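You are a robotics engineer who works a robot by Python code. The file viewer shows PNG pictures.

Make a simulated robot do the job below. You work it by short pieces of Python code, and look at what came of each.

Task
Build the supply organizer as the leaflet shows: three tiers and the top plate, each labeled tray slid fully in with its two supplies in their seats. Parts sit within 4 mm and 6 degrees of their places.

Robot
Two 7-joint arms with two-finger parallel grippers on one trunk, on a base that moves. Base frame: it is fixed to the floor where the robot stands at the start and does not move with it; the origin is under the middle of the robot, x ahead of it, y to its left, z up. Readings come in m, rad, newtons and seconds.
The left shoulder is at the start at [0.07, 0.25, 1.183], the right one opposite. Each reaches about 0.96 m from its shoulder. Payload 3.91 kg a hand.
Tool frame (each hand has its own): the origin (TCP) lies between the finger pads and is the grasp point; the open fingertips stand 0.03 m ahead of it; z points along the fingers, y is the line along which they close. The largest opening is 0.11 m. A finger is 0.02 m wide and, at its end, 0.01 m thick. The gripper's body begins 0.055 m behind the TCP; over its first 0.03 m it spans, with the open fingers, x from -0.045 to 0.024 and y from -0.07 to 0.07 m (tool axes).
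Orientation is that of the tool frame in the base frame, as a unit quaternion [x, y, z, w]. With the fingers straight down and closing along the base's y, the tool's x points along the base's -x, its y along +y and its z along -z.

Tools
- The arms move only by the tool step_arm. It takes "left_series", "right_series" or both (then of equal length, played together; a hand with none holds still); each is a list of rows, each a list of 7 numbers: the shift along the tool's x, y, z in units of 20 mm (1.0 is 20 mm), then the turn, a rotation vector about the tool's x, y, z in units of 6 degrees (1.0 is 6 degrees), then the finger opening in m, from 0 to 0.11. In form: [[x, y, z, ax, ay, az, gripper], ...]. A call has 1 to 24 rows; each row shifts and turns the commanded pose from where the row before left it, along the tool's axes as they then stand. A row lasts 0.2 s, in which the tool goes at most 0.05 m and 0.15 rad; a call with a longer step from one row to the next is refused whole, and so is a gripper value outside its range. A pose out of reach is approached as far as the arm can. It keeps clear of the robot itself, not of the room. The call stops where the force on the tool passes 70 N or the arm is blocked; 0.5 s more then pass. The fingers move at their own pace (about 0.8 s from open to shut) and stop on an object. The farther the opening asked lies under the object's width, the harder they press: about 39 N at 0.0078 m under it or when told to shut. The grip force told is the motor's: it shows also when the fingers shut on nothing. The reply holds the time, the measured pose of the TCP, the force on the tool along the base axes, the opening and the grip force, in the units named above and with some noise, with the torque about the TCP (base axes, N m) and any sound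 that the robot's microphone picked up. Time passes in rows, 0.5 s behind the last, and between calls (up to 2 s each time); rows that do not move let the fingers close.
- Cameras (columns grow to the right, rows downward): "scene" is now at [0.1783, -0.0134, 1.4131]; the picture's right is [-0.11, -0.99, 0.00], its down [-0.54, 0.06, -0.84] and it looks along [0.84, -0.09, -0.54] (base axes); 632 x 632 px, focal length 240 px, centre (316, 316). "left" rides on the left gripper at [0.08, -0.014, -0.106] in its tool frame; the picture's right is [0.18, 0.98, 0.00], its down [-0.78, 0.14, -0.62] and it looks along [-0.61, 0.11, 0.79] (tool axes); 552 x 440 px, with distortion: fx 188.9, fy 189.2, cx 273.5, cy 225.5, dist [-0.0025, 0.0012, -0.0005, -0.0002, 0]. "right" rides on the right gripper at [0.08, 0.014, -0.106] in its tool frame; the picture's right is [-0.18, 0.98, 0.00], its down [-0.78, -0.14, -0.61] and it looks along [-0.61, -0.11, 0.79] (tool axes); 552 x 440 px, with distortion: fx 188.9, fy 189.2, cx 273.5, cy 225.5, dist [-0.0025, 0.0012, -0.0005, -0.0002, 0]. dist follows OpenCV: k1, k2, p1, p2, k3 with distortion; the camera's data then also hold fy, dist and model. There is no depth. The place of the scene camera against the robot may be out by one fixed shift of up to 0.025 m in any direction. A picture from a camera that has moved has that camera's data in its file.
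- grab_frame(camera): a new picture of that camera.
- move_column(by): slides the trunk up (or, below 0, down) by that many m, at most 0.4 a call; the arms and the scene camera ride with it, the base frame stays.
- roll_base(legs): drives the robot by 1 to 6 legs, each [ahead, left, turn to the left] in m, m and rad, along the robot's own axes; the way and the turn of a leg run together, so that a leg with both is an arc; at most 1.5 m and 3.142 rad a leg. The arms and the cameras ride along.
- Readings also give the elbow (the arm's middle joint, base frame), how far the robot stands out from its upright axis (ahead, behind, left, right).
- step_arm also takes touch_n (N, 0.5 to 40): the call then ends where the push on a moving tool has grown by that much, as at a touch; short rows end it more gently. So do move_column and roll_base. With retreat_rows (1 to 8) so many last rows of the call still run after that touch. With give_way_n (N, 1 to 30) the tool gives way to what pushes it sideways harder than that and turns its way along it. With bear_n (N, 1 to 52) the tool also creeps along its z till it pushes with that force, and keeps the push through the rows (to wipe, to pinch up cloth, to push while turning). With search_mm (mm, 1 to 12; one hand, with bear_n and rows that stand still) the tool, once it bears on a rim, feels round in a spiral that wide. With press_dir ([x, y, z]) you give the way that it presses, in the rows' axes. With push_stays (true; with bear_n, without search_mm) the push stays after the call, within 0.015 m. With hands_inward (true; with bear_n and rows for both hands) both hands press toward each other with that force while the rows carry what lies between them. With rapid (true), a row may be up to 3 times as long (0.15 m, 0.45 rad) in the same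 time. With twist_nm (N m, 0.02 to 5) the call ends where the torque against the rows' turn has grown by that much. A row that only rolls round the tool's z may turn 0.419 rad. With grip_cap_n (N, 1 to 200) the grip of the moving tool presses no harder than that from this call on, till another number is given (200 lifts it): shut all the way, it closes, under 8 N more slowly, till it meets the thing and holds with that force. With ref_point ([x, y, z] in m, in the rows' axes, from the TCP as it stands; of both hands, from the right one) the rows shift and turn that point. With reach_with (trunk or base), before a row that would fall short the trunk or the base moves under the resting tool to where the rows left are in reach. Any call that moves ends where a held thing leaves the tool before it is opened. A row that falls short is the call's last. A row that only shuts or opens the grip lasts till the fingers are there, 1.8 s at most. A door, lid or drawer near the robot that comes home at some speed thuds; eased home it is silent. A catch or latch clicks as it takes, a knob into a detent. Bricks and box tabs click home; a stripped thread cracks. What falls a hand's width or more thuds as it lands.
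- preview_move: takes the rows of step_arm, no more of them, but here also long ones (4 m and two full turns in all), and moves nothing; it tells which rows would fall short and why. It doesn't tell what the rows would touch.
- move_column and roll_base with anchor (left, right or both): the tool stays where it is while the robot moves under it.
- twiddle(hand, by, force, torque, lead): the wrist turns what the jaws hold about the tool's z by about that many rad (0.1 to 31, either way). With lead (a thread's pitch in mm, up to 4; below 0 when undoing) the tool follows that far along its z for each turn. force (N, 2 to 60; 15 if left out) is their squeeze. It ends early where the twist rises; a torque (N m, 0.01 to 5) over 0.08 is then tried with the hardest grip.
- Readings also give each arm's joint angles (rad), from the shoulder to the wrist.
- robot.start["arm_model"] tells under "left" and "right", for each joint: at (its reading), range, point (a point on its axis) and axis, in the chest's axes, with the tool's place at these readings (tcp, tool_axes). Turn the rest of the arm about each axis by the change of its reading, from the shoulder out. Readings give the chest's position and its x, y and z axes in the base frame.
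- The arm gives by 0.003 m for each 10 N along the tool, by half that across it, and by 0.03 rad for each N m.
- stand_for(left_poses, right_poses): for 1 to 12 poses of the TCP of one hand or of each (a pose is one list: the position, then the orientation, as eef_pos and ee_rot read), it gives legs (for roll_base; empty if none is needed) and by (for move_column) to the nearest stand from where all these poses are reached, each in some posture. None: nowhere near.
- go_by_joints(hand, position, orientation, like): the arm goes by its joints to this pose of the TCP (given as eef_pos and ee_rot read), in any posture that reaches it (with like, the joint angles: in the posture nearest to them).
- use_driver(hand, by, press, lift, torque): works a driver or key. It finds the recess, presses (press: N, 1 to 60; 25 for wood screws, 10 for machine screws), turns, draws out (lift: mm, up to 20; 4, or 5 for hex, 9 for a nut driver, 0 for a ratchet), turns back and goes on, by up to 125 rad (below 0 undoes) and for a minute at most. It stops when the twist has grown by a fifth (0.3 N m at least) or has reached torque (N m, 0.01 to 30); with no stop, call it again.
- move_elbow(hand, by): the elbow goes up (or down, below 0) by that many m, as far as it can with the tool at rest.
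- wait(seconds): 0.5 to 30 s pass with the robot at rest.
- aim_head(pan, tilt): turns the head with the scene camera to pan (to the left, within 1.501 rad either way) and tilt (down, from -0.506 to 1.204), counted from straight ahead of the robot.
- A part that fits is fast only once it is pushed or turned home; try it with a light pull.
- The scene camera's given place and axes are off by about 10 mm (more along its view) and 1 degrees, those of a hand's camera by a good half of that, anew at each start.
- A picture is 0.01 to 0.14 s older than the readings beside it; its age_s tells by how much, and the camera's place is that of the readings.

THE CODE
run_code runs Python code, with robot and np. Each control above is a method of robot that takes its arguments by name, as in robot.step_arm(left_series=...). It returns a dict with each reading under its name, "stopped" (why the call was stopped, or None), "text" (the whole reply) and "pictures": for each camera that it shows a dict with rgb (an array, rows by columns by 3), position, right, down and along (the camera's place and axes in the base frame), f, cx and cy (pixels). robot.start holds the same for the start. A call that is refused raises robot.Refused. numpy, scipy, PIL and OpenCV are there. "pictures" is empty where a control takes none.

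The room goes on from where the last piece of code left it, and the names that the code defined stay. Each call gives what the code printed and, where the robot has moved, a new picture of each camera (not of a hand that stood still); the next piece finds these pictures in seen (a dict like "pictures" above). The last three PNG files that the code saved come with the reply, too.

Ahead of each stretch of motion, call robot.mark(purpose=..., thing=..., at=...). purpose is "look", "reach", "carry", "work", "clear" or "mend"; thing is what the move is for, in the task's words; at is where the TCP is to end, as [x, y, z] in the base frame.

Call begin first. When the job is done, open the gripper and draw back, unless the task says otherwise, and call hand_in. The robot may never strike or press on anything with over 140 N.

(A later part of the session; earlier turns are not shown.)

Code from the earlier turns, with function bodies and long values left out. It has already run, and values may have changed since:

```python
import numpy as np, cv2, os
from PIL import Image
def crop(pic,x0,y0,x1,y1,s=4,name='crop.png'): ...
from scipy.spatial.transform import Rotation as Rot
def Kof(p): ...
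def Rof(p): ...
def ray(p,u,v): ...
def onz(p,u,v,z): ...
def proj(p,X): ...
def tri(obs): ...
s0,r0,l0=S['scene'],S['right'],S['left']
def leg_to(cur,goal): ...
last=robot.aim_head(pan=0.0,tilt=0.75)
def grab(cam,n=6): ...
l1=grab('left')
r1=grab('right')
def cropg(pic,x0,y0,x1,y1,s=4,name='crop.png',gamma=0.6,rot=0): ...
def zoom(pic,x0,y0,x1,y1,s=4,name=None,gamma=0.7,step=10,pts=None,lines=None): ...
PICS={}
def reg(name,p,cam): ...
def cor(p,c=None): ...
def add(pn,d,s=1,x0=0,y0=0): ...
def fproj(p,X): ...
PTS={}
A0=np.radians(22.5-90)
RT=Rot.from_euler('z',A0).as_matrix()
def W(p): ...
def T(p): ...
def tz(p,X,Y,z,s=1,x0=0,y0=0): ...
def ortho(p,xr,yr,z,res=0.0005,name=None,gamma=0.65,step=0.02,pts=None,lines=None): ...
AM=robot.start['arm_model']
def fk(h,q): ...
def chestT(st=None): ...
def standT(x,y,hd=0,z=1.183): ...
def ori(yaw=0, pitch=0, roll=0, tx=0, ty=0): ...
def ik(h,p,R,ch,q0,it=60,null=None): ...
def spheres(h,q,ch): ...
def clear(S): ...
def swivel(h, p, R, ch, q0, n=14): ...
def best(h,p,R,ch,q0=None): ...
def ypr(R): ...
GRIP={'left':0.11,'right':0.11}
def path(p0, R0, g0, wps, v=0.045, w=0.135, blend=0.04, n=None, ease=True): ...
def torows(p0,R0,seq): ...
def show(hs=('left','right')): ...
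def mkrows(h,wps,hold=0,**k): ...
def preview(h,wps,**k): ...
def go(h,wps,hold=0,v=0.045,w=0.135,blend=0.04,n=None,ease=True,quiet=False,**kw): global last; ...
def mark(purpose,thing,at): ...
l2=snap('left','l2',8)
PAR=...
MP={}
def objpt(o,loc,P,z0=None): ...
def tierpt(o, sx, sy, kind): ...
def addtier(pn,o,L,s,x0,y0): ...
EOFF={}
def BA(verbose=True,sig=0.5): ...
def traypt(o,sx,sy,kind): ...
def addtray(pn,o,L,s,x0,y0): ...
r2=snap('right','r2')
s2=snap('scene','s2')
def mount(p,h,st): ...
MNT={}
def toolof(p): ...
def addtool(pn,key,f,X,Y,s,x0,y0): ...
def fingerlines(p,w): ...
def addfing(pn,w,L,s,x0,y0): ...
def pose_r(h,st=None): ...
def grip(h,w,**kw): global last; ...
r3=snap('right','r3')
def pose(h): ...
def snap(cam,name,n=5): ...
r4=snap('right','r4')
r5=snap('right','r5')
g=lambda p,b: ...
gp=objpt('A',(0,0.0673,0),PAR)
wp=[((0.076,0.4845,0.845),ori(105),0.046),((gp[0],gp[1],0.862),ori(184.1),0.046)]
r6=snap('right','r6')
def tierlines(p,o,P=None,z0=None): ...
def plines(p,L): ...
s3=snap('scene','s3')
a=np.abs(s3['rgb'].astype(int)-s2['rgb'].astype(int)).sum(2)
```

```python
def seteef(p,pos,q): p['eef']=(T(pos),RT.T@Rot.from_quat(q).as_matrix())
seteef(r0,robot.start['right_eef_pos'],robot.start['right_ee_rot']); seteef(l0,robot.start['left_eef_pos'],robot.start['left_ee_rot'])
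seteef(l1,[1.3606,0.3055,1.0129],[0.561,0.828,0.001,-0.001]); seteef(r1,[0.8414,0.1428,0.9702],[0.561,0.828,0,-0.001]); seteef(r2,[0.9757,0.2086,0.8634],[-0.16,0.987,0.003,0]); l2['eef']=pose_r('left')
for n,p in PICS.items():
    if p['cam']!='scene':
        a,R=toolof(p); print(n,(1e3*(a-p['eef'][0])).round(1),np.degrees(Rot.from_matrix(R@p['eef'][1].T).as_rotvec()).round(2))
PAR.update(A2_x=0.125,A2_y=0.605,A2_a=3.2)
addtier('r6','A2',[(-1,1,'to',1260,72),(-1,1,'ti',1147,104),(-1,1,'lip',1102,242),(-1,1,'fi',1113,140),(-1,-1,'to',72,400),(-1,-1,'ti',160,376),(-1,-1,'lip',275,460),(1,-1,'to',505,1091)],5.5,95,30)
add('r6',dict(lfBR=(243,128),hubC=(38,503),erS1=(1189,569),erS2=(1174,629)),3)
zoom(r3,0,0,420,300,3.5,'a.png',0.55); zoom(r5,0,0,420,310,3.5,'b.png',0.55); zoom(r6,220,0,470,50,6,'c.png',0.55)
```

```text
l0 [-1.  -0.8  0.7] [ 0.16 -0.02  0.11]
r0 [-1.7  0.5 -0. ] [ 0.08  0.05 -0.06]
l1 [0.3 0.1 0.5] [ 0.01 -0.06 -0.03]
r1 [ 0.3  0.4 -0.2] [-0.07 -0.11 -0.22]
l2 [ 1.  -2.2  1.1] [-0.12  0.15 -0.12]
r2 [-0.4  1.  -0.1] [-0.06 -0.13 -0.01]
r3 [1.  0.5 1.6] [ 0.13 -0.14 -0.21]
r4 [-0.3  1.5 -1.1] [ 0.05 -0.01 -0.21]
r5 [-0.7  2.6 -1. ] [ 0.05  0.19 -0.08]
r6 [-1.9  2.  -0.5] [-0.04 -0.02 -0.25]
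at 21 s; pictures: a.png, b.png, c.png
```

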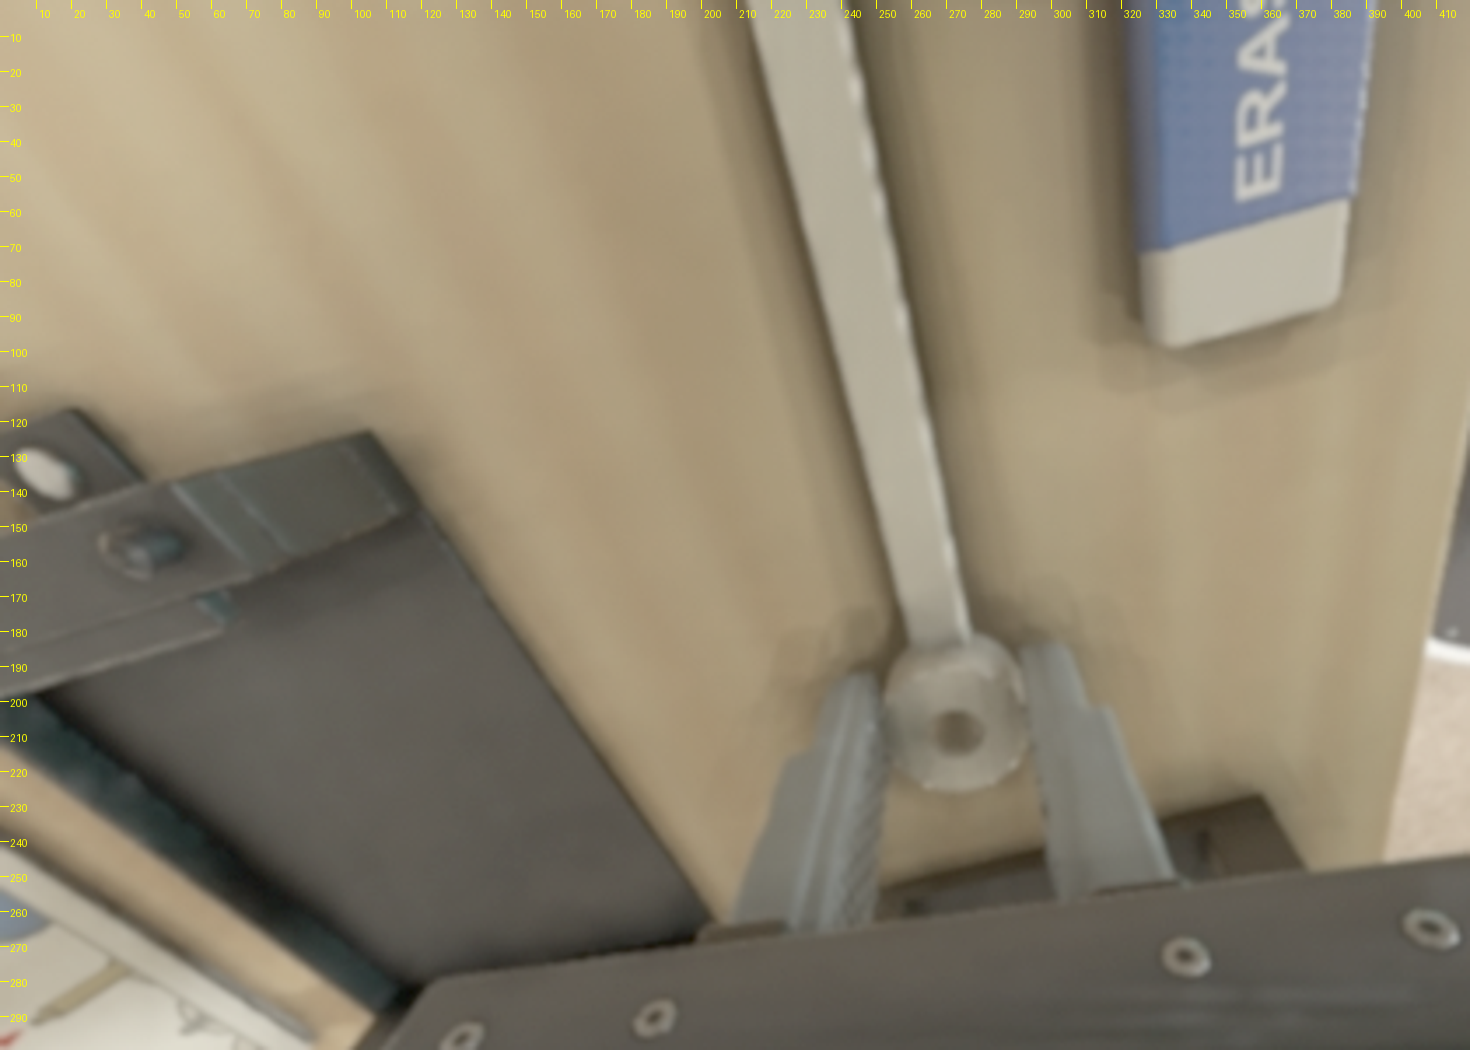

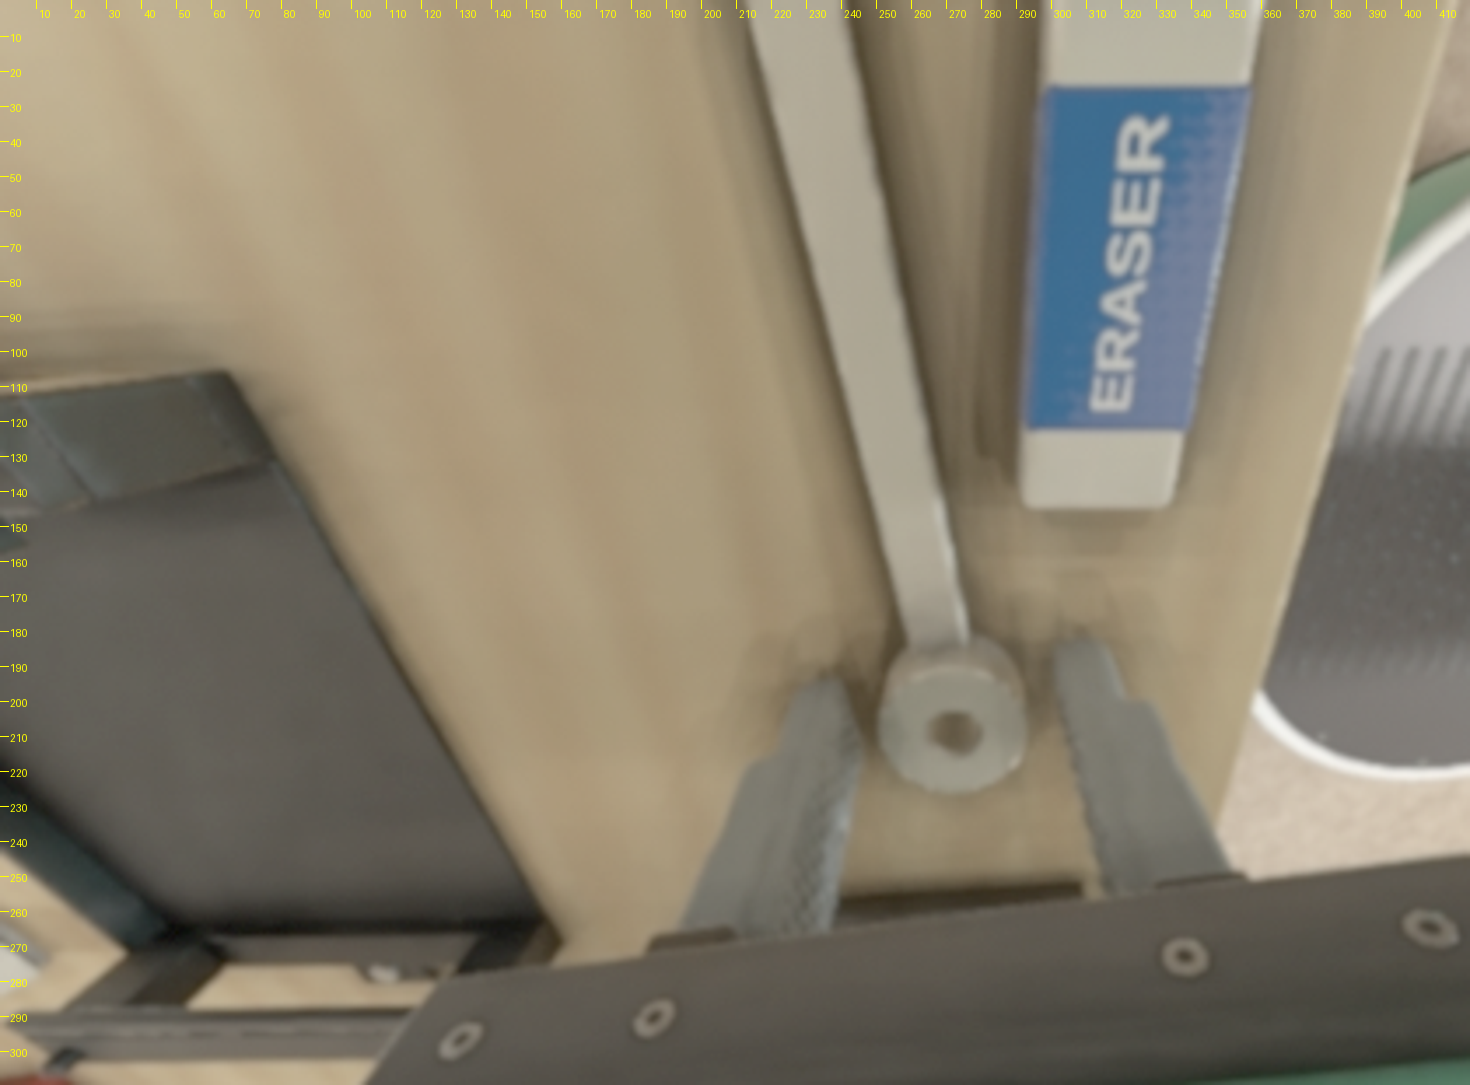

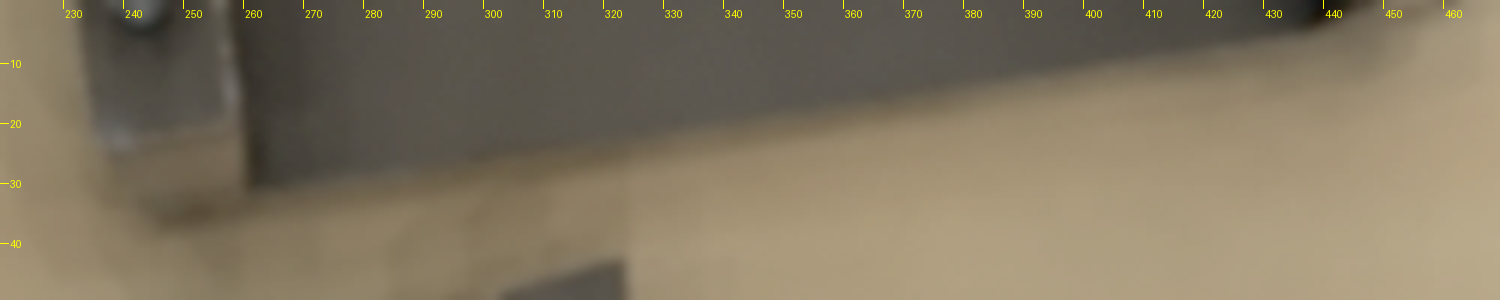

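```python
add('r3',dict(lugR=(44,473),erS1=(1170,250),erS2=(1353,197)),3.5)
addtier('r3','B',[(-1,-1,'bo',373,430),(-1,-1,'to',168,483),(-1,-1,'ti',250,575),(-1,-1,'lip',222,632)],3.5,0,0); addtier('r3','A',[(1,1,'bo',1262,796)],3.5,0,0)
addtier('r5','B',[(-1,-1,'bo',230,371),(-1,1,'bo',566,940)],3.5,0,0); add('r5',dict(erS1=(1028,431),erS2=(1188,429),erS3=(1046,86),erS4=(1252,86)),3.5); add('r1',dict(erS3=(879,281),erS4=(873,203)),3)
add('r6',dict(erS3=(1297,559),erS4=(1274,624)),3)
addtier('r6','B',[(-1,1,'to',103,152),(-1,1,'ti',238,125),(-1,1,'fi',245,192),(-1,-1,'fi',1305,32)],6,220,0)
def setlam(p,lam):
    if p['cam']=='scene' or 'eef' not in p: return
    if 'raw' not in p: p['raw']={k:np.array(p[k]) for k in ('position','right','down','along')}
    t,Rm=MNT[p['cam']]; e,Re=p['eef']; Rw=RT@Re; pos=W(e)+Rw@t; Rc=Rw@Rm; R0_=Rof(p['raw'])
    R=R0_@Rot.from_rotvec(lam*Rot.from_matrix(R0_.T@Rc).as_rotvec()).as_matrix()
    p['position']=p['raw']['position']*(1-lam)+lam*pos; p['right'],p['down'],p['along']=R.T
def addtool(pn,key,f,X,Y,s,x0,y0):
    k=f'{pn}_{key}'; TOOLK[k]=(pn,f); MP[k]=None; add(pn,{k:(X,Y)},s,x0,y0); refresh()
TOOLK={}
def refresh():
    for k,(pn,f) in TOOLK.items():
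        p,R=toolof(PICS[pn]); MP[k]=lambda P,p=p,R=R,f=f:p+R@np.array(f(P))
addfing('r1',0.11,[(1,1,1022,130),(-1,1,1018,250),(1,-1,303,253),(-1,-1,353,347)],5,140,150)
addfing('r2',0.0601,[(1,1,905,133),(-1,1,904,265),(1,-1,430,213),(-1,-1,466,330)],6,160,160)
addfing('l1',0.1101,[(1,-1,378,93),(-1,-1,380,205),(1,1,1098,214),(-1,1,1050,308)],5,130,160)
for lam in (0,0.5,1):
    for p in PICS.values(): setlam(p,lam)
    refresh(); print('LAM',lam); BA()
    E=np.array([EOFF[n] for n in EOFF if n[0]!='s']); print('offsets rms',np.sqrt((E[:,:3]**2).mean()),np.sqrt((E[:,3:]**2).mean()))
```

```text
LAM 0
scene [-0.01   -0.0028 -0.0003  0.0011 -0.0164  0.0136] +- [0.0056 0.0036 0.0022 0.0038 0.0031 0.0026]
left [-0.0026 -0.0003  0.0064 -0.001  -0.0034  0.0011] +- [0.0006 0.0009 0.0013 0.003  0.0022 0.002 ]
right [0.0004 0.0021 0.0057 0.0065 0.0063 0.0013] +- [0.0004 0.0008 0.0011 0.0021 0.0013 0.0015]
zt=0.7613(1.3) tW=0.1541(0.3) tD=0.1182(0.4) tH=0.0402(0.4) tw=0.0128(0.2) tf=0.0015(0.7) lip=0.0066(0.3) lipx=0.0116(0.3) B_x=0.2618(0.5) B_y=0.4973(0.4) B_a=0.0017(2.3) A_x=0.0938(0.4) A_y=0.6321(0.4) A_a=3.2122(2.4) c1x=0.0038(0.8) c1y=0.0060(1.5) yW=0.1246(0.8) yD=0.1102(0.9) yH=0.0289(1.2) tabx=0.0212(0.8) tabw=0.0565(0.8) tabz=0.0254(1.2) G_x=0.1240(0.6) G_y=0.2024(0.7) G_a=1.5956(4.9) E_x=0.0992(0.9) E_y=0.9576(0.8) E_a=3.1129(6.8) fdy=0.0013(0.3) fz=0.0298(1.0) fx=0.0097(0.2) A2_x=0.1223(0.5) A2_y=0.5933(0.4) A2_a=3.2365(2.6)
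l0 rms 0.18 []; l1 rms 0.3 []; r0 rms 0.23 []; r1 rms 0.41 [('G_-1_1_t', [-0.1, 1.6])]; r2 rms 0.47 [('r2_f-11', [1.5, -0.1])]; r3 rms 0.69 [('erS1', [-1.8, 0.6]), ('B_-1_-1_lip', [1.8, -0.0])]; r5 rms 0.14 []; r6 rms 0.65 [('erS2', [-1.5, 0.3]), ('B_-1_1_to', [0.5, -1.5]), ('A2_-1_-1_lip', [-2.3, 0.6])]; s0 rms 0.27 []; s1 rms 0.32 []; 
offsets rms 0.0005122348467511247 0.000524422973449997
LAM 0.5
scene [-0.009  -0.0022  0.0004  0.0013 -0.0176  0.0126] +- [0.0053 0.0036 0.0022 0.0038 0.0032 0.0026]
left [-0.0025 -0.0002  0.0069 -0.0002 -0.0036  0.0005] +- [0.0006 0.0009 0.0013 0.003  0.0021 0.0019]
right [0.0001 0.002  0.0065 0.0058 0.0065 0.0013] +- [0.0004 0.0007 0.0011 0.0021 0.0013 0.0015]
zt=0.7610(1.3) tW=0.1541(0.3) tD=0.1182(0.4) tH=0.0401(0.4) tw=0.0128(0.2) tf=0.0015(0.7) lip=0.0066(0.3) lipx=0.0115(0.2) B_x=0.2619(0.5) B_y=0.4973(0.4) B_a=0.0028(2.3) A_x=0.0938(0.4) A_y=0.6320(0.4) A_a=3.2134(2.4) c1x=0.0048(0.8) c1y=0.0062(1.5) yW=0.1246(0.8) yD=0.1102(0.9) yH=0.0286(1.2) tabx=0.0212(0.8) tabw=0.0565(0.8) tabz=0.0251(1.2) G_x=0.1246(0.6) G_y=0.2023(0.7) G_a=1.5973(4.8) E_x=0.0990(0.9) E_y=0.9574(0.8) E_a=3.1134(6.7) fdy=0.0011(0.3) fz=0.0298(1.0) fx=0.0097(0.2) A2_x=0.1224(0.5) A2_y=0.5931(0.4) A2_a=3.2388(2.6)
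l0 rms 0.16 []; l1 rms 0.29 []; r0 rms 0.25 []; r1 rms 0.42 [('G_-1_1_t', [-0.1, 1.6])]; r2 rms 0.45 [('r2_f-11', [1.4, -0.0])]; r3 rms 0.67 [('erS1', [-1.7, 0.6]), ('B_-1_-1_lip', [1.7, -0.1])]; r5 rms 0.13 []; r6 rms 0.66 [('erS2', [-1.7, 0.2]), ('B_-1_1_to', [0.4, -1.5]), ('A2_-1_-1_lip', [-2.3, 0.6])]; s0 rms 0.26 []; s1 rms 0.33 [('c1', [-1.2, 0.1])]; 
offsets rms 0.00040146903530229684 0.0005583589995619568
LAM 1
scene [-0.0081 -0.0016  0.001   0.0015 -0.0187  0.0116] +- [0.0051 0.0036 0.0022 0.0038 0.0032 0.0026]
left [-0.0025 -0.0002  0.0075  0.0006 -0.0038 -0.0001] +- [0.0006 0.0009 0.0013 0.003  0.0021 0.0019]
right [-0.0002  0.0019  0.0073  0.005   0.0068  0.0015] +- [0.0004 0.0007 0.0011 0.0022 0.0014 0.0015]
zt=0.7605(1.3) tW=0.1542(0.3) tD=0.1181(0.4) tH=0.0399(0.4) tw=0.0128(0.2) tf=0.0015(0.7) lip=0.0066(0.3) lipx=0.0115(0.2) B_x=0.2621(0.5) B_y=0.4974(0.4) B_a=0.0039(2.4) A_x=0.0939(0.4) A_y=0.6318(0.4) A_a=3.2148(2.5) c1x=0.0058(0.9) c1y=0.0064(1.5) yW=0.1245(0.8) yD=0.1102(0.9) yH=0.0284(1.3) tabx=0.0212(0.9) tabw=0.0565(0.8) tabz=0.0248(1.2) G_x=0.1252(0.6) G_y=0.2022(0.7) G_a=1.5988(4.9) E_x=0.0988(0.9) E_y=0.9573(0.8) E_a=3.1140(6.6) fdy=0.0008(0.3) fz=0.0297(1.0) fx=0.0096(0.2) A2_x=0.1225(0.5) A2_y=0.5929(0.4) A2_a=3.2406(2.7)
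l0 rms 0.15 []; l1 rms 0.28 []; r0 rms 0.28 []; r1 rms 0.43 [('G_-1_1_t', [-0.1, 1.6])]; r2 rms 0.46 [('r2_f-11', [1.4, 0.0])]; r3 rms 0.63 [('erS1', [-1.5, 0.5]), ('B_-1_-1_lip', [1.5, -0.1])]; r5 rms 0.16 []; r6 rms 0.69 [('erS2', [-2.0, 0.1]), ('B_-1_1_to', [0.3, -1.4]), ('A2_-1_-1_lip', [-2.3, 0.6])]; s0 rms 0.26 []; s1 rms 0.34 [('c1', [-1.3, 0.0])]; 
offsets rms 0.0004470941223728917 0.00070813312292801
at 21 s; pictures: none, as the robot has not moved
```

```python
LAM=0.65
for p in PICS.values(): setlam(p,LAM)
refresh(); BA(False)
def snap(cam,name,n=5):
    p=grab(cam,n); reg(name,p,cam)
    if cam!='scene': p['eef']=pose_r(cam); p['w']=last[cam+'_width']; p['q']=np.array(last[cam+'_joint angles']); setlam(p,LAM)
    return p
gp=objpt('A2',(0,0.0673,0),PAR); ya=np.degrees(PAR['A2_a']); print(gp,ya)
mark('reach','second tier',(gp[0],gp[1],0.799))
go('right',[((gp[0],gp[1],0.850),ori(ya),0.044),((gp[0],gp[1],0.799),None,0.044)],v=0.025,blend=0.012,hold=1)
r7=snap('right','r7')
zoom(r7,0,0,552,300,3,'a.png',0.5,step=20,lines=tierlines(r7,'A2')+tierlines(r7,'B'))
```

```text
scene [-0.0087 -0.002   0.0006  0.0014 -0.0179  0.0123] +- [0.0053 0.0036 0.0022 0.0038 0.0032 0.0026]
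left [-0.0025 -0.0002  0.0071  0.     -0.0036  0.0003] +- [0.0006 0.0009 0.0013 0.003  0.0021 0.0019]
right [-0.      0.002   0.0067  0.0056  0.0066  0.0014] +- [0.0004 0.0007 0.0011 0.0021 0.0013 0.0015]
zt=0.7608(1.3) tW=0.1542(0.3) tD=0.1182(0.4) tH=0.0400(0.4) tw=0.0128(0.2) tf=0.0015(0.7) lip=0.0066(0.3) lipx=0.0115(0.2) B_x=0.2619(0.5) B_y=0.4974(0.4) B_a=0.0031(2.3) A_x=0.0938(0.4) A_y=0.6319(0.4) A_a=3.2139(2.4) c1x=0.0051(0.9) c1y=0.0063(1.5) yW=0.1245(0.8) yD=0.1102(0.9) yH=0.0286(1.3) tabx=0.0212(0.9) tabw=0.0565(0.8) tabz=0.0250(1.2) G_x=0.1248(0.6) G_y=0.2023(0.7) G_a=1.5978(4.8) E_x=0.0989(0.9) E_y=0.9574(0.8) E_a=3.1136(6.7) fdy=0.0010(0.3) fz=0.0298(1.0) fx=0.0097(0.2) A2_x=0.1224(0.5) A2_y=0.5930(0.4) A2_a=3.2394(2.6)
[0.129  0.5261 0.7608] 185.6022415466057
right p [0.1271 0.5272 0.7975] ypr [-174.76    0.18   -0.29] w 0.0441 gf 0.0 F [-0.4 -0.2  0.2] M [-0.02  0.02 -0.02] q [ 1.18  0.42 -1.52  1.54  1.22 -1.44 -2.12] elb [-0.054  0.204  1.04 ] clr [0.152 0.19  0.362]
t 22.7 stopped None ["right joints allow a turn about the tool's z of: [5.76, -0.873]"] chest [-0.458  0.607  1.18 ]
at 23 s; pictures: scene, right, a.png
```

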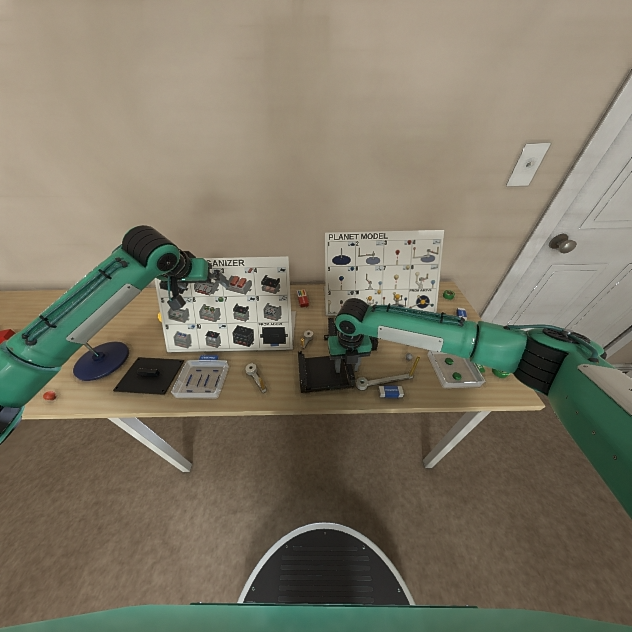

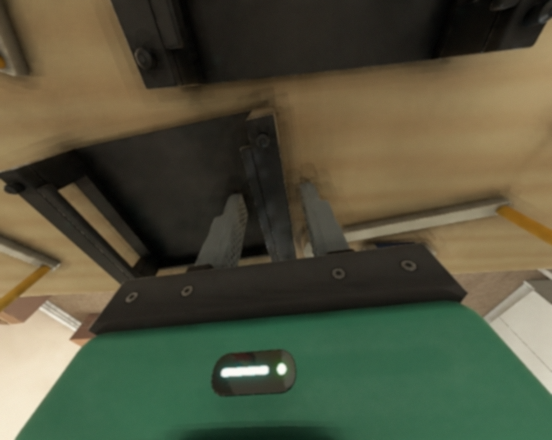

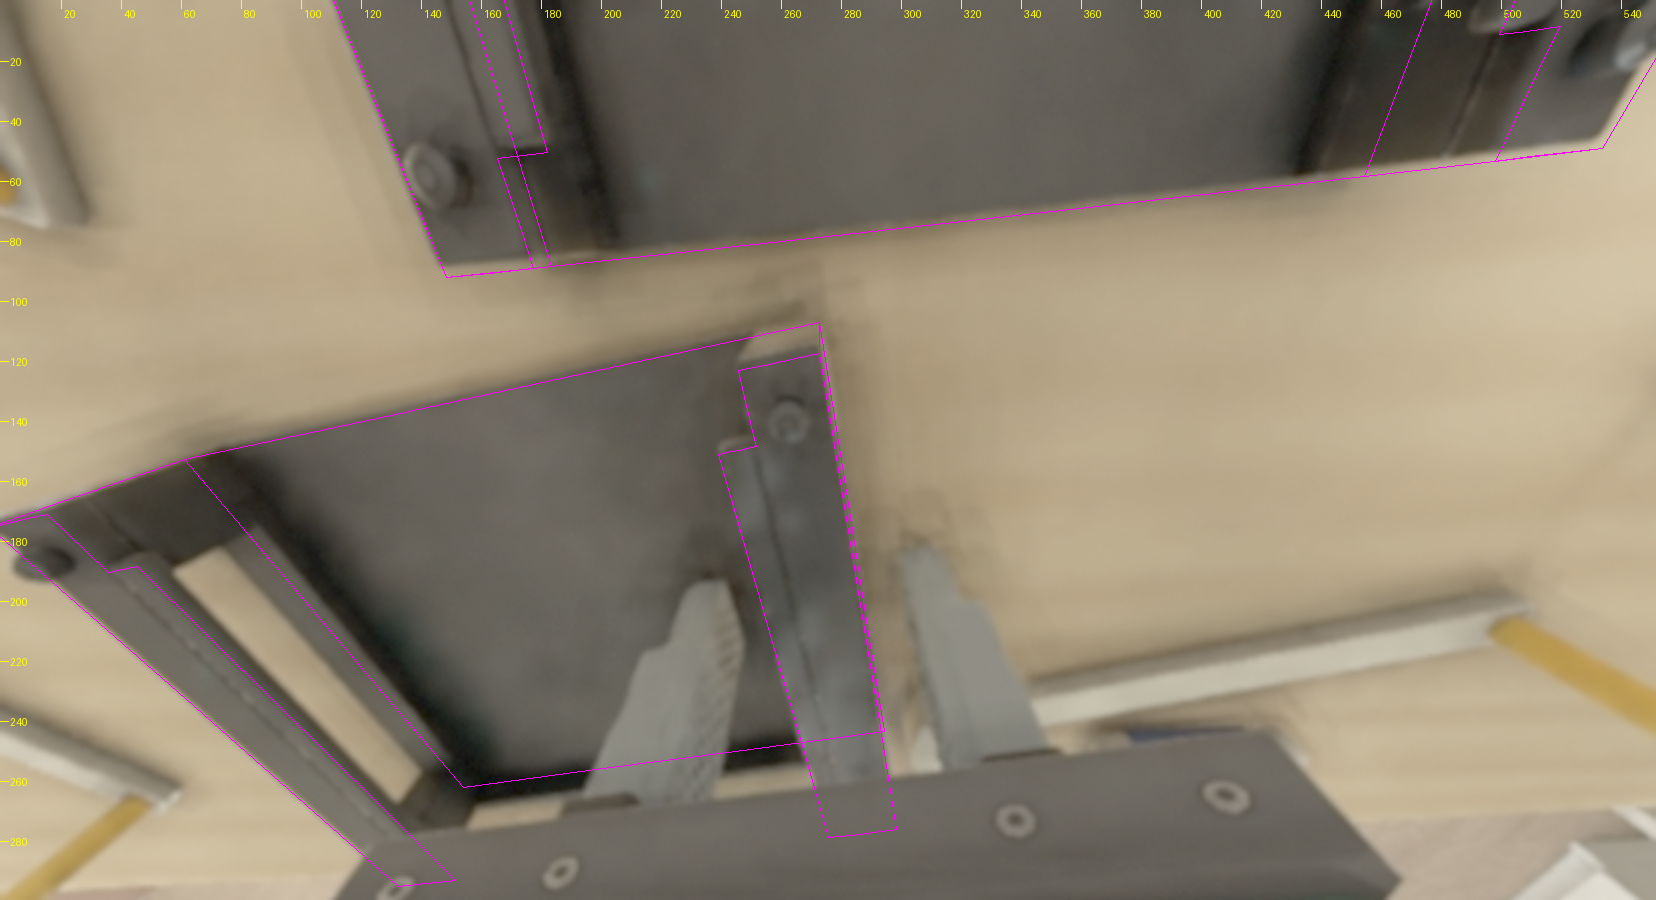

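```python
CMD={'right':(np.array([0.1267,0.5267,0.7982]),ori(185.4,-0.05,-0.35)),'left':pose_r('left')}
def pose(h): return CMD[h]
def sync(h,k=1.0):
    p,R=CMD[h]; q,Q=pose_r(h); CMD[h]=(p+k*(q-p),R@Rot.from_rotvec(k*Rot.from_matrix(R.T@Q).as_rotvec()).as_matrix())
def show(hs=('left','right')):
    for h in hs:
        p,R=pose_r(h); print(h,'p',p,'ypr',ypr(R),'err mm',(1e3*(p-CMD[h][0])).round(1),'w',last[h+'_width'],'gf',last[h+'_grasp_force'],'F',(np.array(last[h+'_ft_force'])@RT).round(1),'M',(np.array(last[h+'_torque'])@RT).round(2),'q',np.round(last[h+'_joint angles'],2),'elb',T(last[h+'_elbow']).round(3),'clr',clear(spheres(h,last[h+'_joint angles'],chestT())).round(3))
        if h+'_mean force' in last: print('  meanF',(np.array(last[h+'_mean force'])@RT).round(2))
    known=set(robot.start.keys())
    ex=[l for l in last['text'].split('\n') if l.split(':')[0] not in known and 'mean force' not in l]
    print('t',last.get('time'),'stopped',last['stopped'],ex,'chest',T(last['chest position']).round(3))
def go(h,wps,hold=0,v=0.045,w=0.135,blend=0.04,n=None,ease=True,quiet=False,k=0.25,**kw):
    global last
    p,R=CMD[h]; seq=path(p,R,GRIP[h],wps,v=v,w=w,blend=blend,n=n,ease=ease); seq+=[seq[-1]]*hold; rows=torows(p,R,seq)
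    for i in range(0,len(rows),24):
        last=robot.step_arm(**{h+'_series':rows[i:i+24]},**kw); GRIP[h]=rows[i:i+24][-1][6]; CMD[h]=seq[i:i+24][-1][:2]
        if last['stopped']: break
    if not quiet: show([h])
    sync(h,1.0 if (last['stopped'] or 'bear_n' in kw or 'give_way_n' in kw) else k)
    return last
grip('right',0.0,grip_cap_n=200)
r8=snap('right','r8')
p=CMD['right'][0]
wp=[((p[0],p[1],0.90),ori(185.4),0),((0.07,0.40,0.95),ori(120),0)]
mark('carry','second tier',(0.05,0.30,0.97))
go('right',[((p[0],p[1],0.83),ori(185.4),0)],hold=2)
r9=snap('right','r9')
zoom(r9,0,0,552,300,3,'a.png',0.5,step=20)
```

```text
right p [0.1271 0.5268 0.7998] ypr [-174.6    -0.14   -0.22] err mm [0.4 0.1 1.6] w 0.0191 gf 38.9 F [-1.1 -0.7  1.3] M [-0.05 -0.05  0.  ] q [ 1.19  0.42 -1.52  1.55  1.22 -1.44 -2.11] elb [-0.053  0.203  1.044] clr [0.153 0.19  0.362]
  meanF [ 0.13 -0.14  0.6 ]
t 23.2 stopped None ["right joints allow a turn about the tool's z of: [5.76, -0.873]"] chest [-0.459  0.607  1.18 ]
right p [0.1273 0.5278 0.8302] ypr [-174.66   -0.16    0.04] err mm [0.6 1.1 0.2] w 0.0191 gf 38.6 F [ 0.3  0.6 -1.3] M [-0.07 -0.04  0.  ] q [ 1.23  0.44 -1.52  1.58  1.26 -1.48 -2.09] elb [-0.047  0.201  1.059] clr [0.161 0.206 0.362]
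  meanF [-0.26 -0.36 -0.99]
t 24.0 stopped None ["right joints allow a turn about the tool's z of: [5.411, -0.873]"] chest [-0.458  0.607  1.183]
at 24 s; pictures: scene, right, a.png
```

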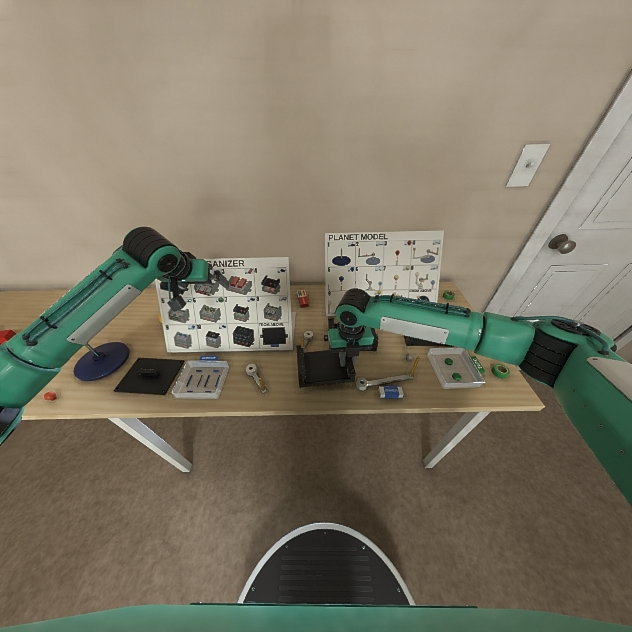

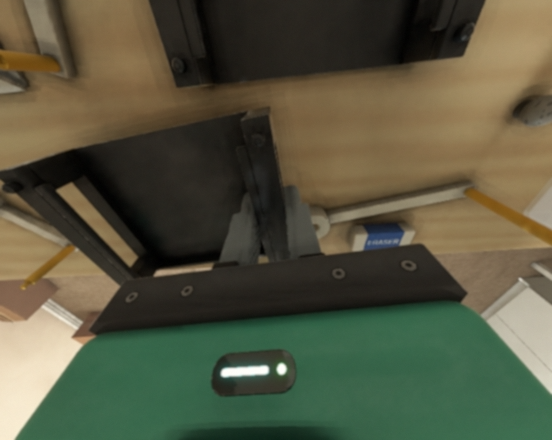

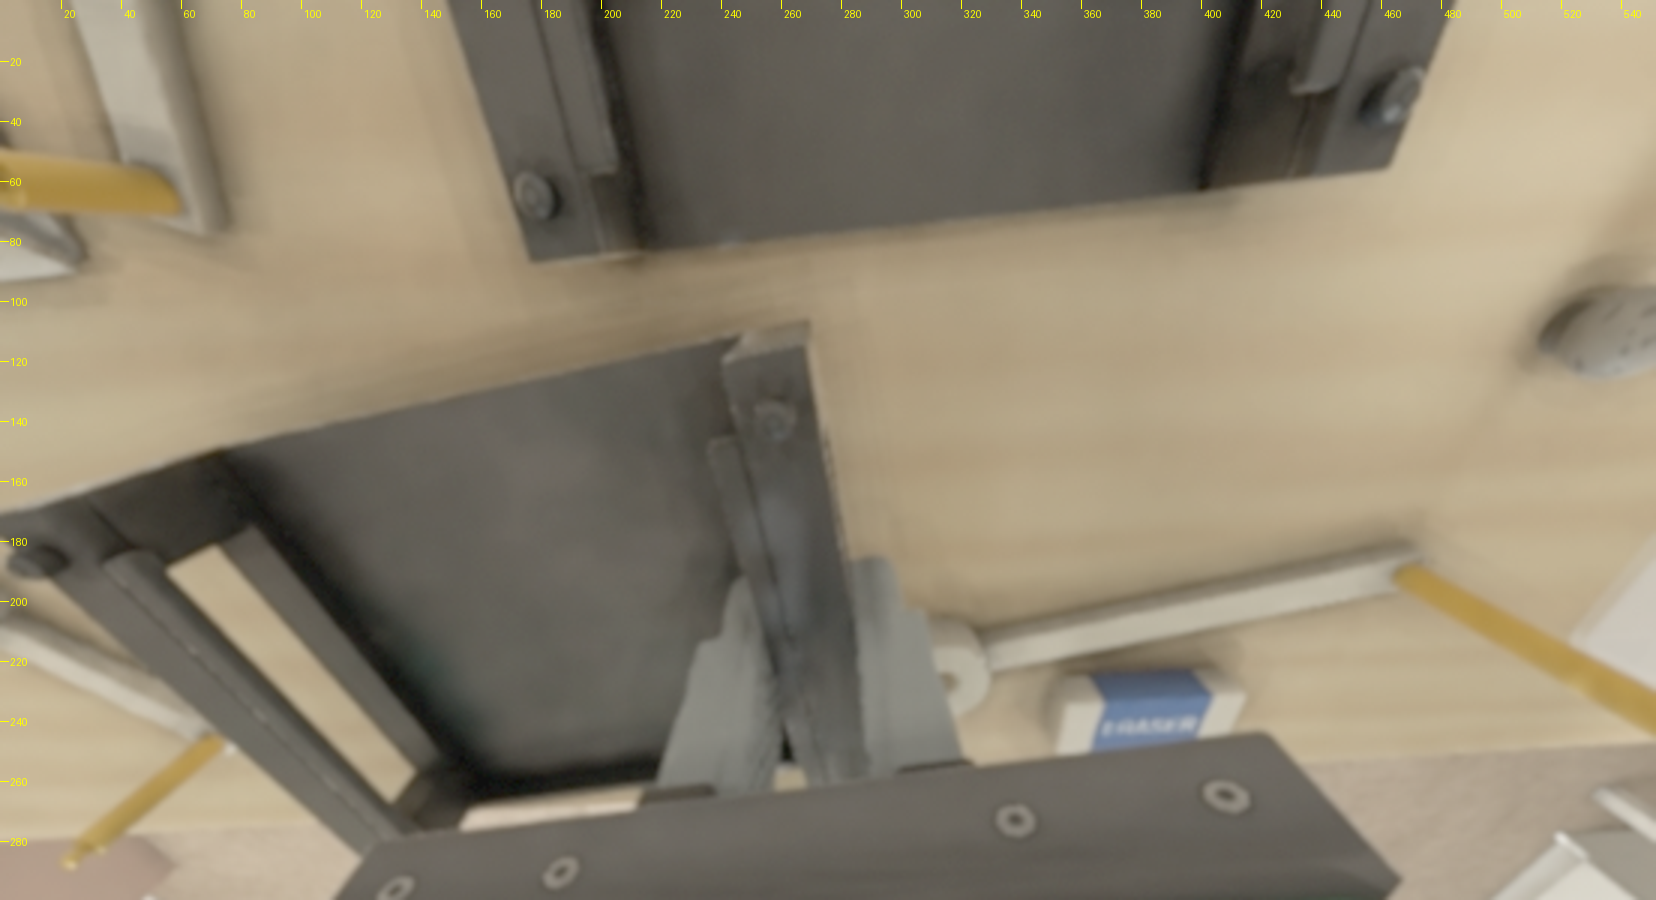

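```python
for z in (0.1,0.2,0.3): print(z,tz(r2,1497,146,z,3)-[-0.4635,0.606,0],tz(r2,1411,376,z,3)-[-0.4635,0.606,0],tz(r2,1110,400,z,3)-[-0.4635,0.606,0])
for x,y,hd,z in [(-0.21,0.72,-38,1.47),(-0.19,0.72,-40,1.49),(-0.19,0.80,-40,1.49),(-0.19,0.62,-40,1.49),(-0.19,0.75,-55,1.49),(-0.19,0.88,-45,1.47)]:
    ch=standT(x,y,hd,z); print(x,y,hd,z)
    for p,R in [((0.46,0.90,0.805),ori(-90)),((0.49,1.05,0.80),ori(20)),((0.485,0.675,0.80),ori(10,roll=-5))]:
        sol=swivel('left',p,R,ch,AM['left']['at']); 
        if not sol: print('  none'); continue
        sol=sorted(sol,key=lambda q:q[2]); q3=[q[2] for q in sol]; c=[clear(spheres('left',q,ch)).min() for q in sol]
        print('  ',np.interp([-2,-1.5,-1.0,-0.5],q3,c).round(3),'q4',sol[0][3].round(2))
```

```text
0.1 [-0.2169 -0.0697  0.1   ] [-0.2104  0.1676  0.1   ] [0.194 0.096 0.1  ]
0.2 [-0.1279 -0.0821  0.2   ] [-0.1222  0.1278  0.2   ] [0.2355 0.0645 0.2   ]
0.3 [-0.0389 -0.0945  0.3   ] [-0.0339  0.088   0.3   ] [0.2771 0.0329 0.3   ]
-0.21 0.72 -38 1.47
   [ 0.035  0.025  0.013 -0.01 ] q4 1.18
   [0.048 0.041 0.028 0.011] q4 0.92
   [ 0.033  0.032  0.011 -0.016] q4 0.93
-0.19 0.72 -40 1.49
   [ 0.039  0.031  0.019 -0.001] q4 1.19
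   [0.048 0.047 0.037 0.02 ] q4 0.93
   [ 0.033  0.033  0.019 -0.008] q4 0.96
-0.19 0.8 -40 1.49
   [ 0.04   0.031  0.016 -0.008] q4 1.19
   [0.048 0.047 0.036 0.016] q4 1.03
   [ 0.033  0.033  0.016 -0.007] q4 0.79
-0.19 0.62 -40 1.49
   [0.037 0.031 0.02  0.006] q4 1.13
   [0.048 0.044 0.034 0.021] q4 0.69
   [ 0.033  0.033  0.025 -0.003] q4 1.07
-0.19 0.75 -55 1.49
   [0.04  0.04  0.038 0.026] q4 1.28
   [0.048 0.048 0.048 0.046] q4 1.0
   [0.033 0.033 0.033 0.017] q4 1.12
-0.19 0.88 -45 1.47
   [ 0.039  0.036  0.021 -0.007] q4 1.26
   [0.048 0.048 0.043 0.021] q4 1.19
   [ 0.033  0.033  0.017 -0.009] q4 0.77
at 24 s; pictures: none, as the robot has not moved
```

```python
def go2(wl,wr,hold=0,kl={},kr={},preview_only=False,**kw):
    global last
    n=max(len(path(*CMD['left'],GRIP['left'],wl,**kl)),len(path(*CMD['right'],GRIP['right'],wr,**kr)))
    seq={'left':path(*CMD['left'],GRIP['left'],wl,n=n,**kl),'right':path(*CMD['right'],GRIP['right'],wr,n=n,**kr)}
    rows={}
    for h in seq: seq[h]+=[seq[h][-1]]*hold; rows[h]=torows(*CMD[h],seq[h])
    if preview_only: print(n,robot.preview_move(left_series=rows['left'][:24],right_series=rows['right'][:24])['text']); return
    for i in range(0,n+hold,24):
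        last=robot.step_arm(left_series=rows['left'][i:i+24],right_series=rows['right'][i:i+24],**kw)
        for h in seq: GRIP[h]=rows[h][i:i+24][-1][6]; CMD[h]=seq[h][i:i+24][-1][:2]
        if last['stopped']: break
    show()
    for h in seq: sync(h,1.0 if last['stopped'] else 0.25)
def standnow():
    x,y,hd=last['robot x, y, heading']; p=T([x,y,0]); return p[0],p[1],np.degrees(hd-A0)
def rel(p,frm,to):
    # where a point riding with the robot at stand frm is, once the robot is at stand to
    R=Rot.from_euler('z',to[2]-frm[2],degrees=True).as_matrix(); return R@(np.array(p)-[frm[0],frm[1],0])+[to[0],to[1],0]
def drive(x,y,hd,**kw):
    global last
    g=W([x,y,0]); lg=leg_to(last['robot x, y, heading'],[g[0],g[1],np.radians(hd)+A0]); print('leg',np.round(lg,3))
    last=robot.roll_base(legs=[lg],**kw); sync('left'); sync('right'); print('stand',np.round(standnow(),3)); show()
def column(by,**kw):
    global last
    last=robot.move_column(by=by,**kw); sync('left'); sync('right'); show()
ST2=(-0.19,0.75,-52)
pl=rel((0.40,0.83,0.93),ST2,standnow()); print(pl)
p=CMD['right'][0]
wl=[((0.12,0.96,1.0),ori(-10,20),0.09),(pl,ori(-38),0.05)]
wr=[((p[0]-0.01,p[1]-0.01,0.90),ori(170),0),((0.07,0.45,0.95),ori(90),0),((0.04,0.40,0.95),ori(0),0)]
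go2(wl,wr,preview_only=True)
```

```text
[-0.1556  1.1156  0.93  ]
25 every row is in reach
at 24 s; pictures: scene
```

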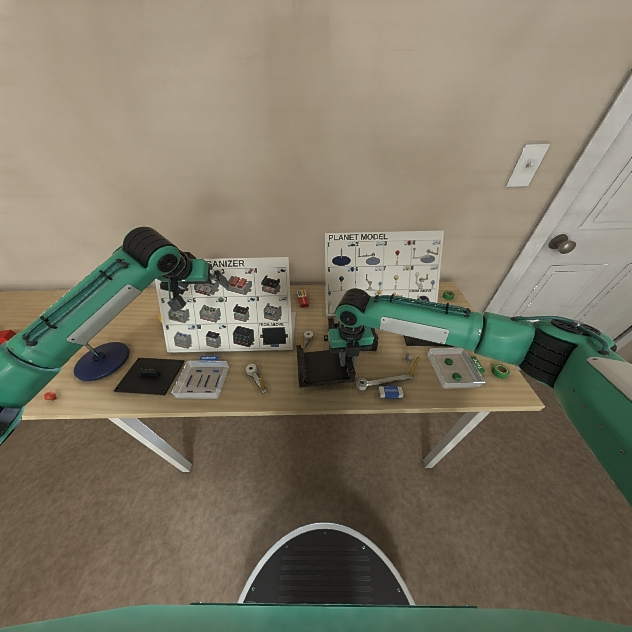

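```python
wl[-1]=((pl[0],pl[1],0.91),ori(-38),0.05)
mark('reach','red tray',(0.46,0.90,0.81))
go2(wl,wr,kr=dict(w=0.145))
column(0.305)
if not last['stopped']:
    drive(*ST2)
```

```text
left p [-0.1541  1.1138  0.9093] ypr [-38.03   0.02  -0.16] err mm [ 1.6 -1.8 -0.7] w 0.0497 gf 0.1 F [ 0.1  0.6 -0.9] M [ 0.02  0.01 -0.01] q [ 0.54  1.95 -1.06  2.28  1.51 -0.99 -0.2 ] elb [-0.446  1.232  1.301] clr [0.366 0.739 0.685]
right p [0.0408 0.4009 0.9509] ypr [ 0.09 -0.1  -0.06] err mm [0.8 0.9 0.9] w 0.0191 gf 38.5 F [-0.1  0.1 -1.5] M [ 0.09 -0.02 -0.01] q [ 1.12  0.79 -1.14  2.03  1.33 -1.79  1.13] elb [-0.133  0.081  1.065] clr [0.337 0.382 0.501]
t 29.2 stopped None ["left joints allow a turn about the tool's z of: [2.793, -3.142]", "right joints allow a turn about the tool's z of: [1.92, -4.189]"] chest [-0.461  0.608  1.186]
left p [-0.1536  1.1137  1.2144] ypr [-38.03  -0.07  -0.09] err mm [0. 0. 0.] w 0.0497 gf 0.0 F [ 0.1 -0.9  0.6] M [ 0.01 -0.04  0.02] q [ 0.53  1.96 -1.05  2.29  1.52 -0.99 -0.2 ] elb [-0.445  1.232  1.608] clr [0.517 0.856 0.684]
right p [0.0407 0.3989 1.2543] ypr [ 0.25 -0.1  -0.06] err mm [0. 0. 0.] w 0.0191 gf 39.0 F [ 0.3  0.5 -1. ] M [0.1  0.01 0.  ] q [ 1.14  0.8  -1.16  2.04  1.34 -1.79  1.13] elb [-0.132  0.077  1.372] clr [0.472 0.534 0.5  ]
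t 33.4 stopped None [] chest [-0.459  0.607  1.486]
leg [ 0.187  0.259 -0.891]
stand [ -0.186   0.752 -51.618]
left p [0.3997 0.8325 1.2157] ypr [-88.71  -0.     0.  ] err mm [0. 0. 0.] w 0.0497 gf 0.2 F [ 0.4  0.8 -0.4] M [ 0.01 -0.   -0.02] q [ 0.53  1.96 -1.05  2.29  1.52 -0.99 -0.2 ] elb [0.309 1.132 1.609] clr [0.233 0.338 0.117]
right p [-0.031   0.2299  1.2544] ypr [-50.65  -0.     0.  ] err mm [-0.  0.  0.] w 0.0191 gf 38.8 F [ 0.2 -0.2 -0.9] M [ 0.07 -0.03 -0.02] q [ 1.14  0.8  -1.15  2.04  1.35 -1.79  1.14] elb [-0.384  0.16   1.373] clr [0.608 0.565 0.553]
t 36.3 stopped None [] chest [-0.187  0.749  1.485]
at 36 s; pictures: scene, right, left
```

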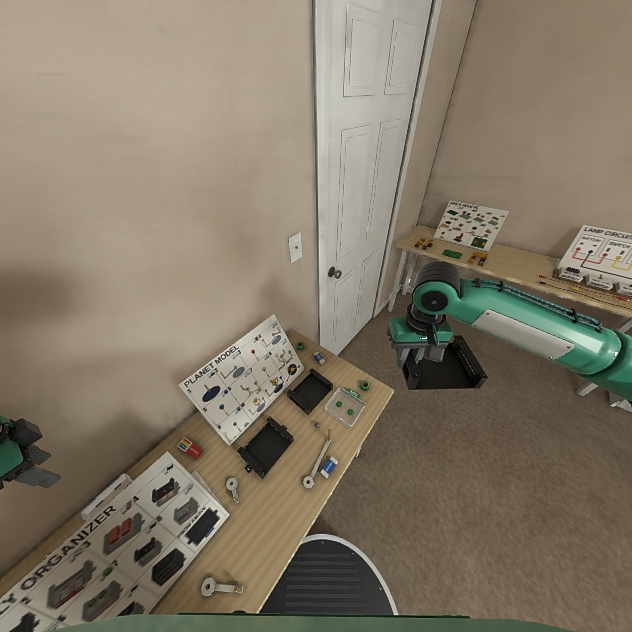

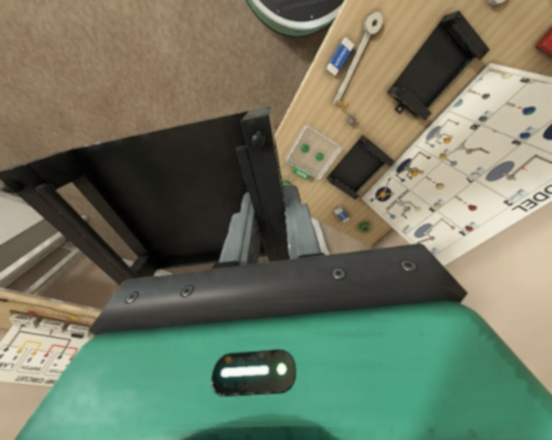

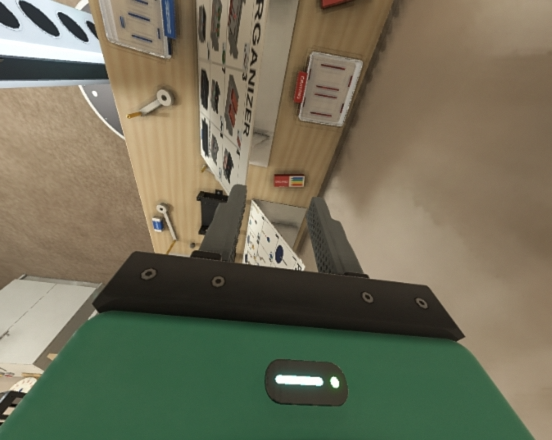

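```python
last=robot.aim_head(pan=0.75,tilt=1.0)
l3=snap('left','l3'); s4=snap('scene','s4')
ortho(l3,(0.0,0.65),(0.55,1.15),0.789,0.0005,'a.png',0.9,step=0.05)
zoom(l3,230,0,400,200,6,'b.png',0.9)
```

```text
at 38 s; pictures: scene, a.png, b.png
```

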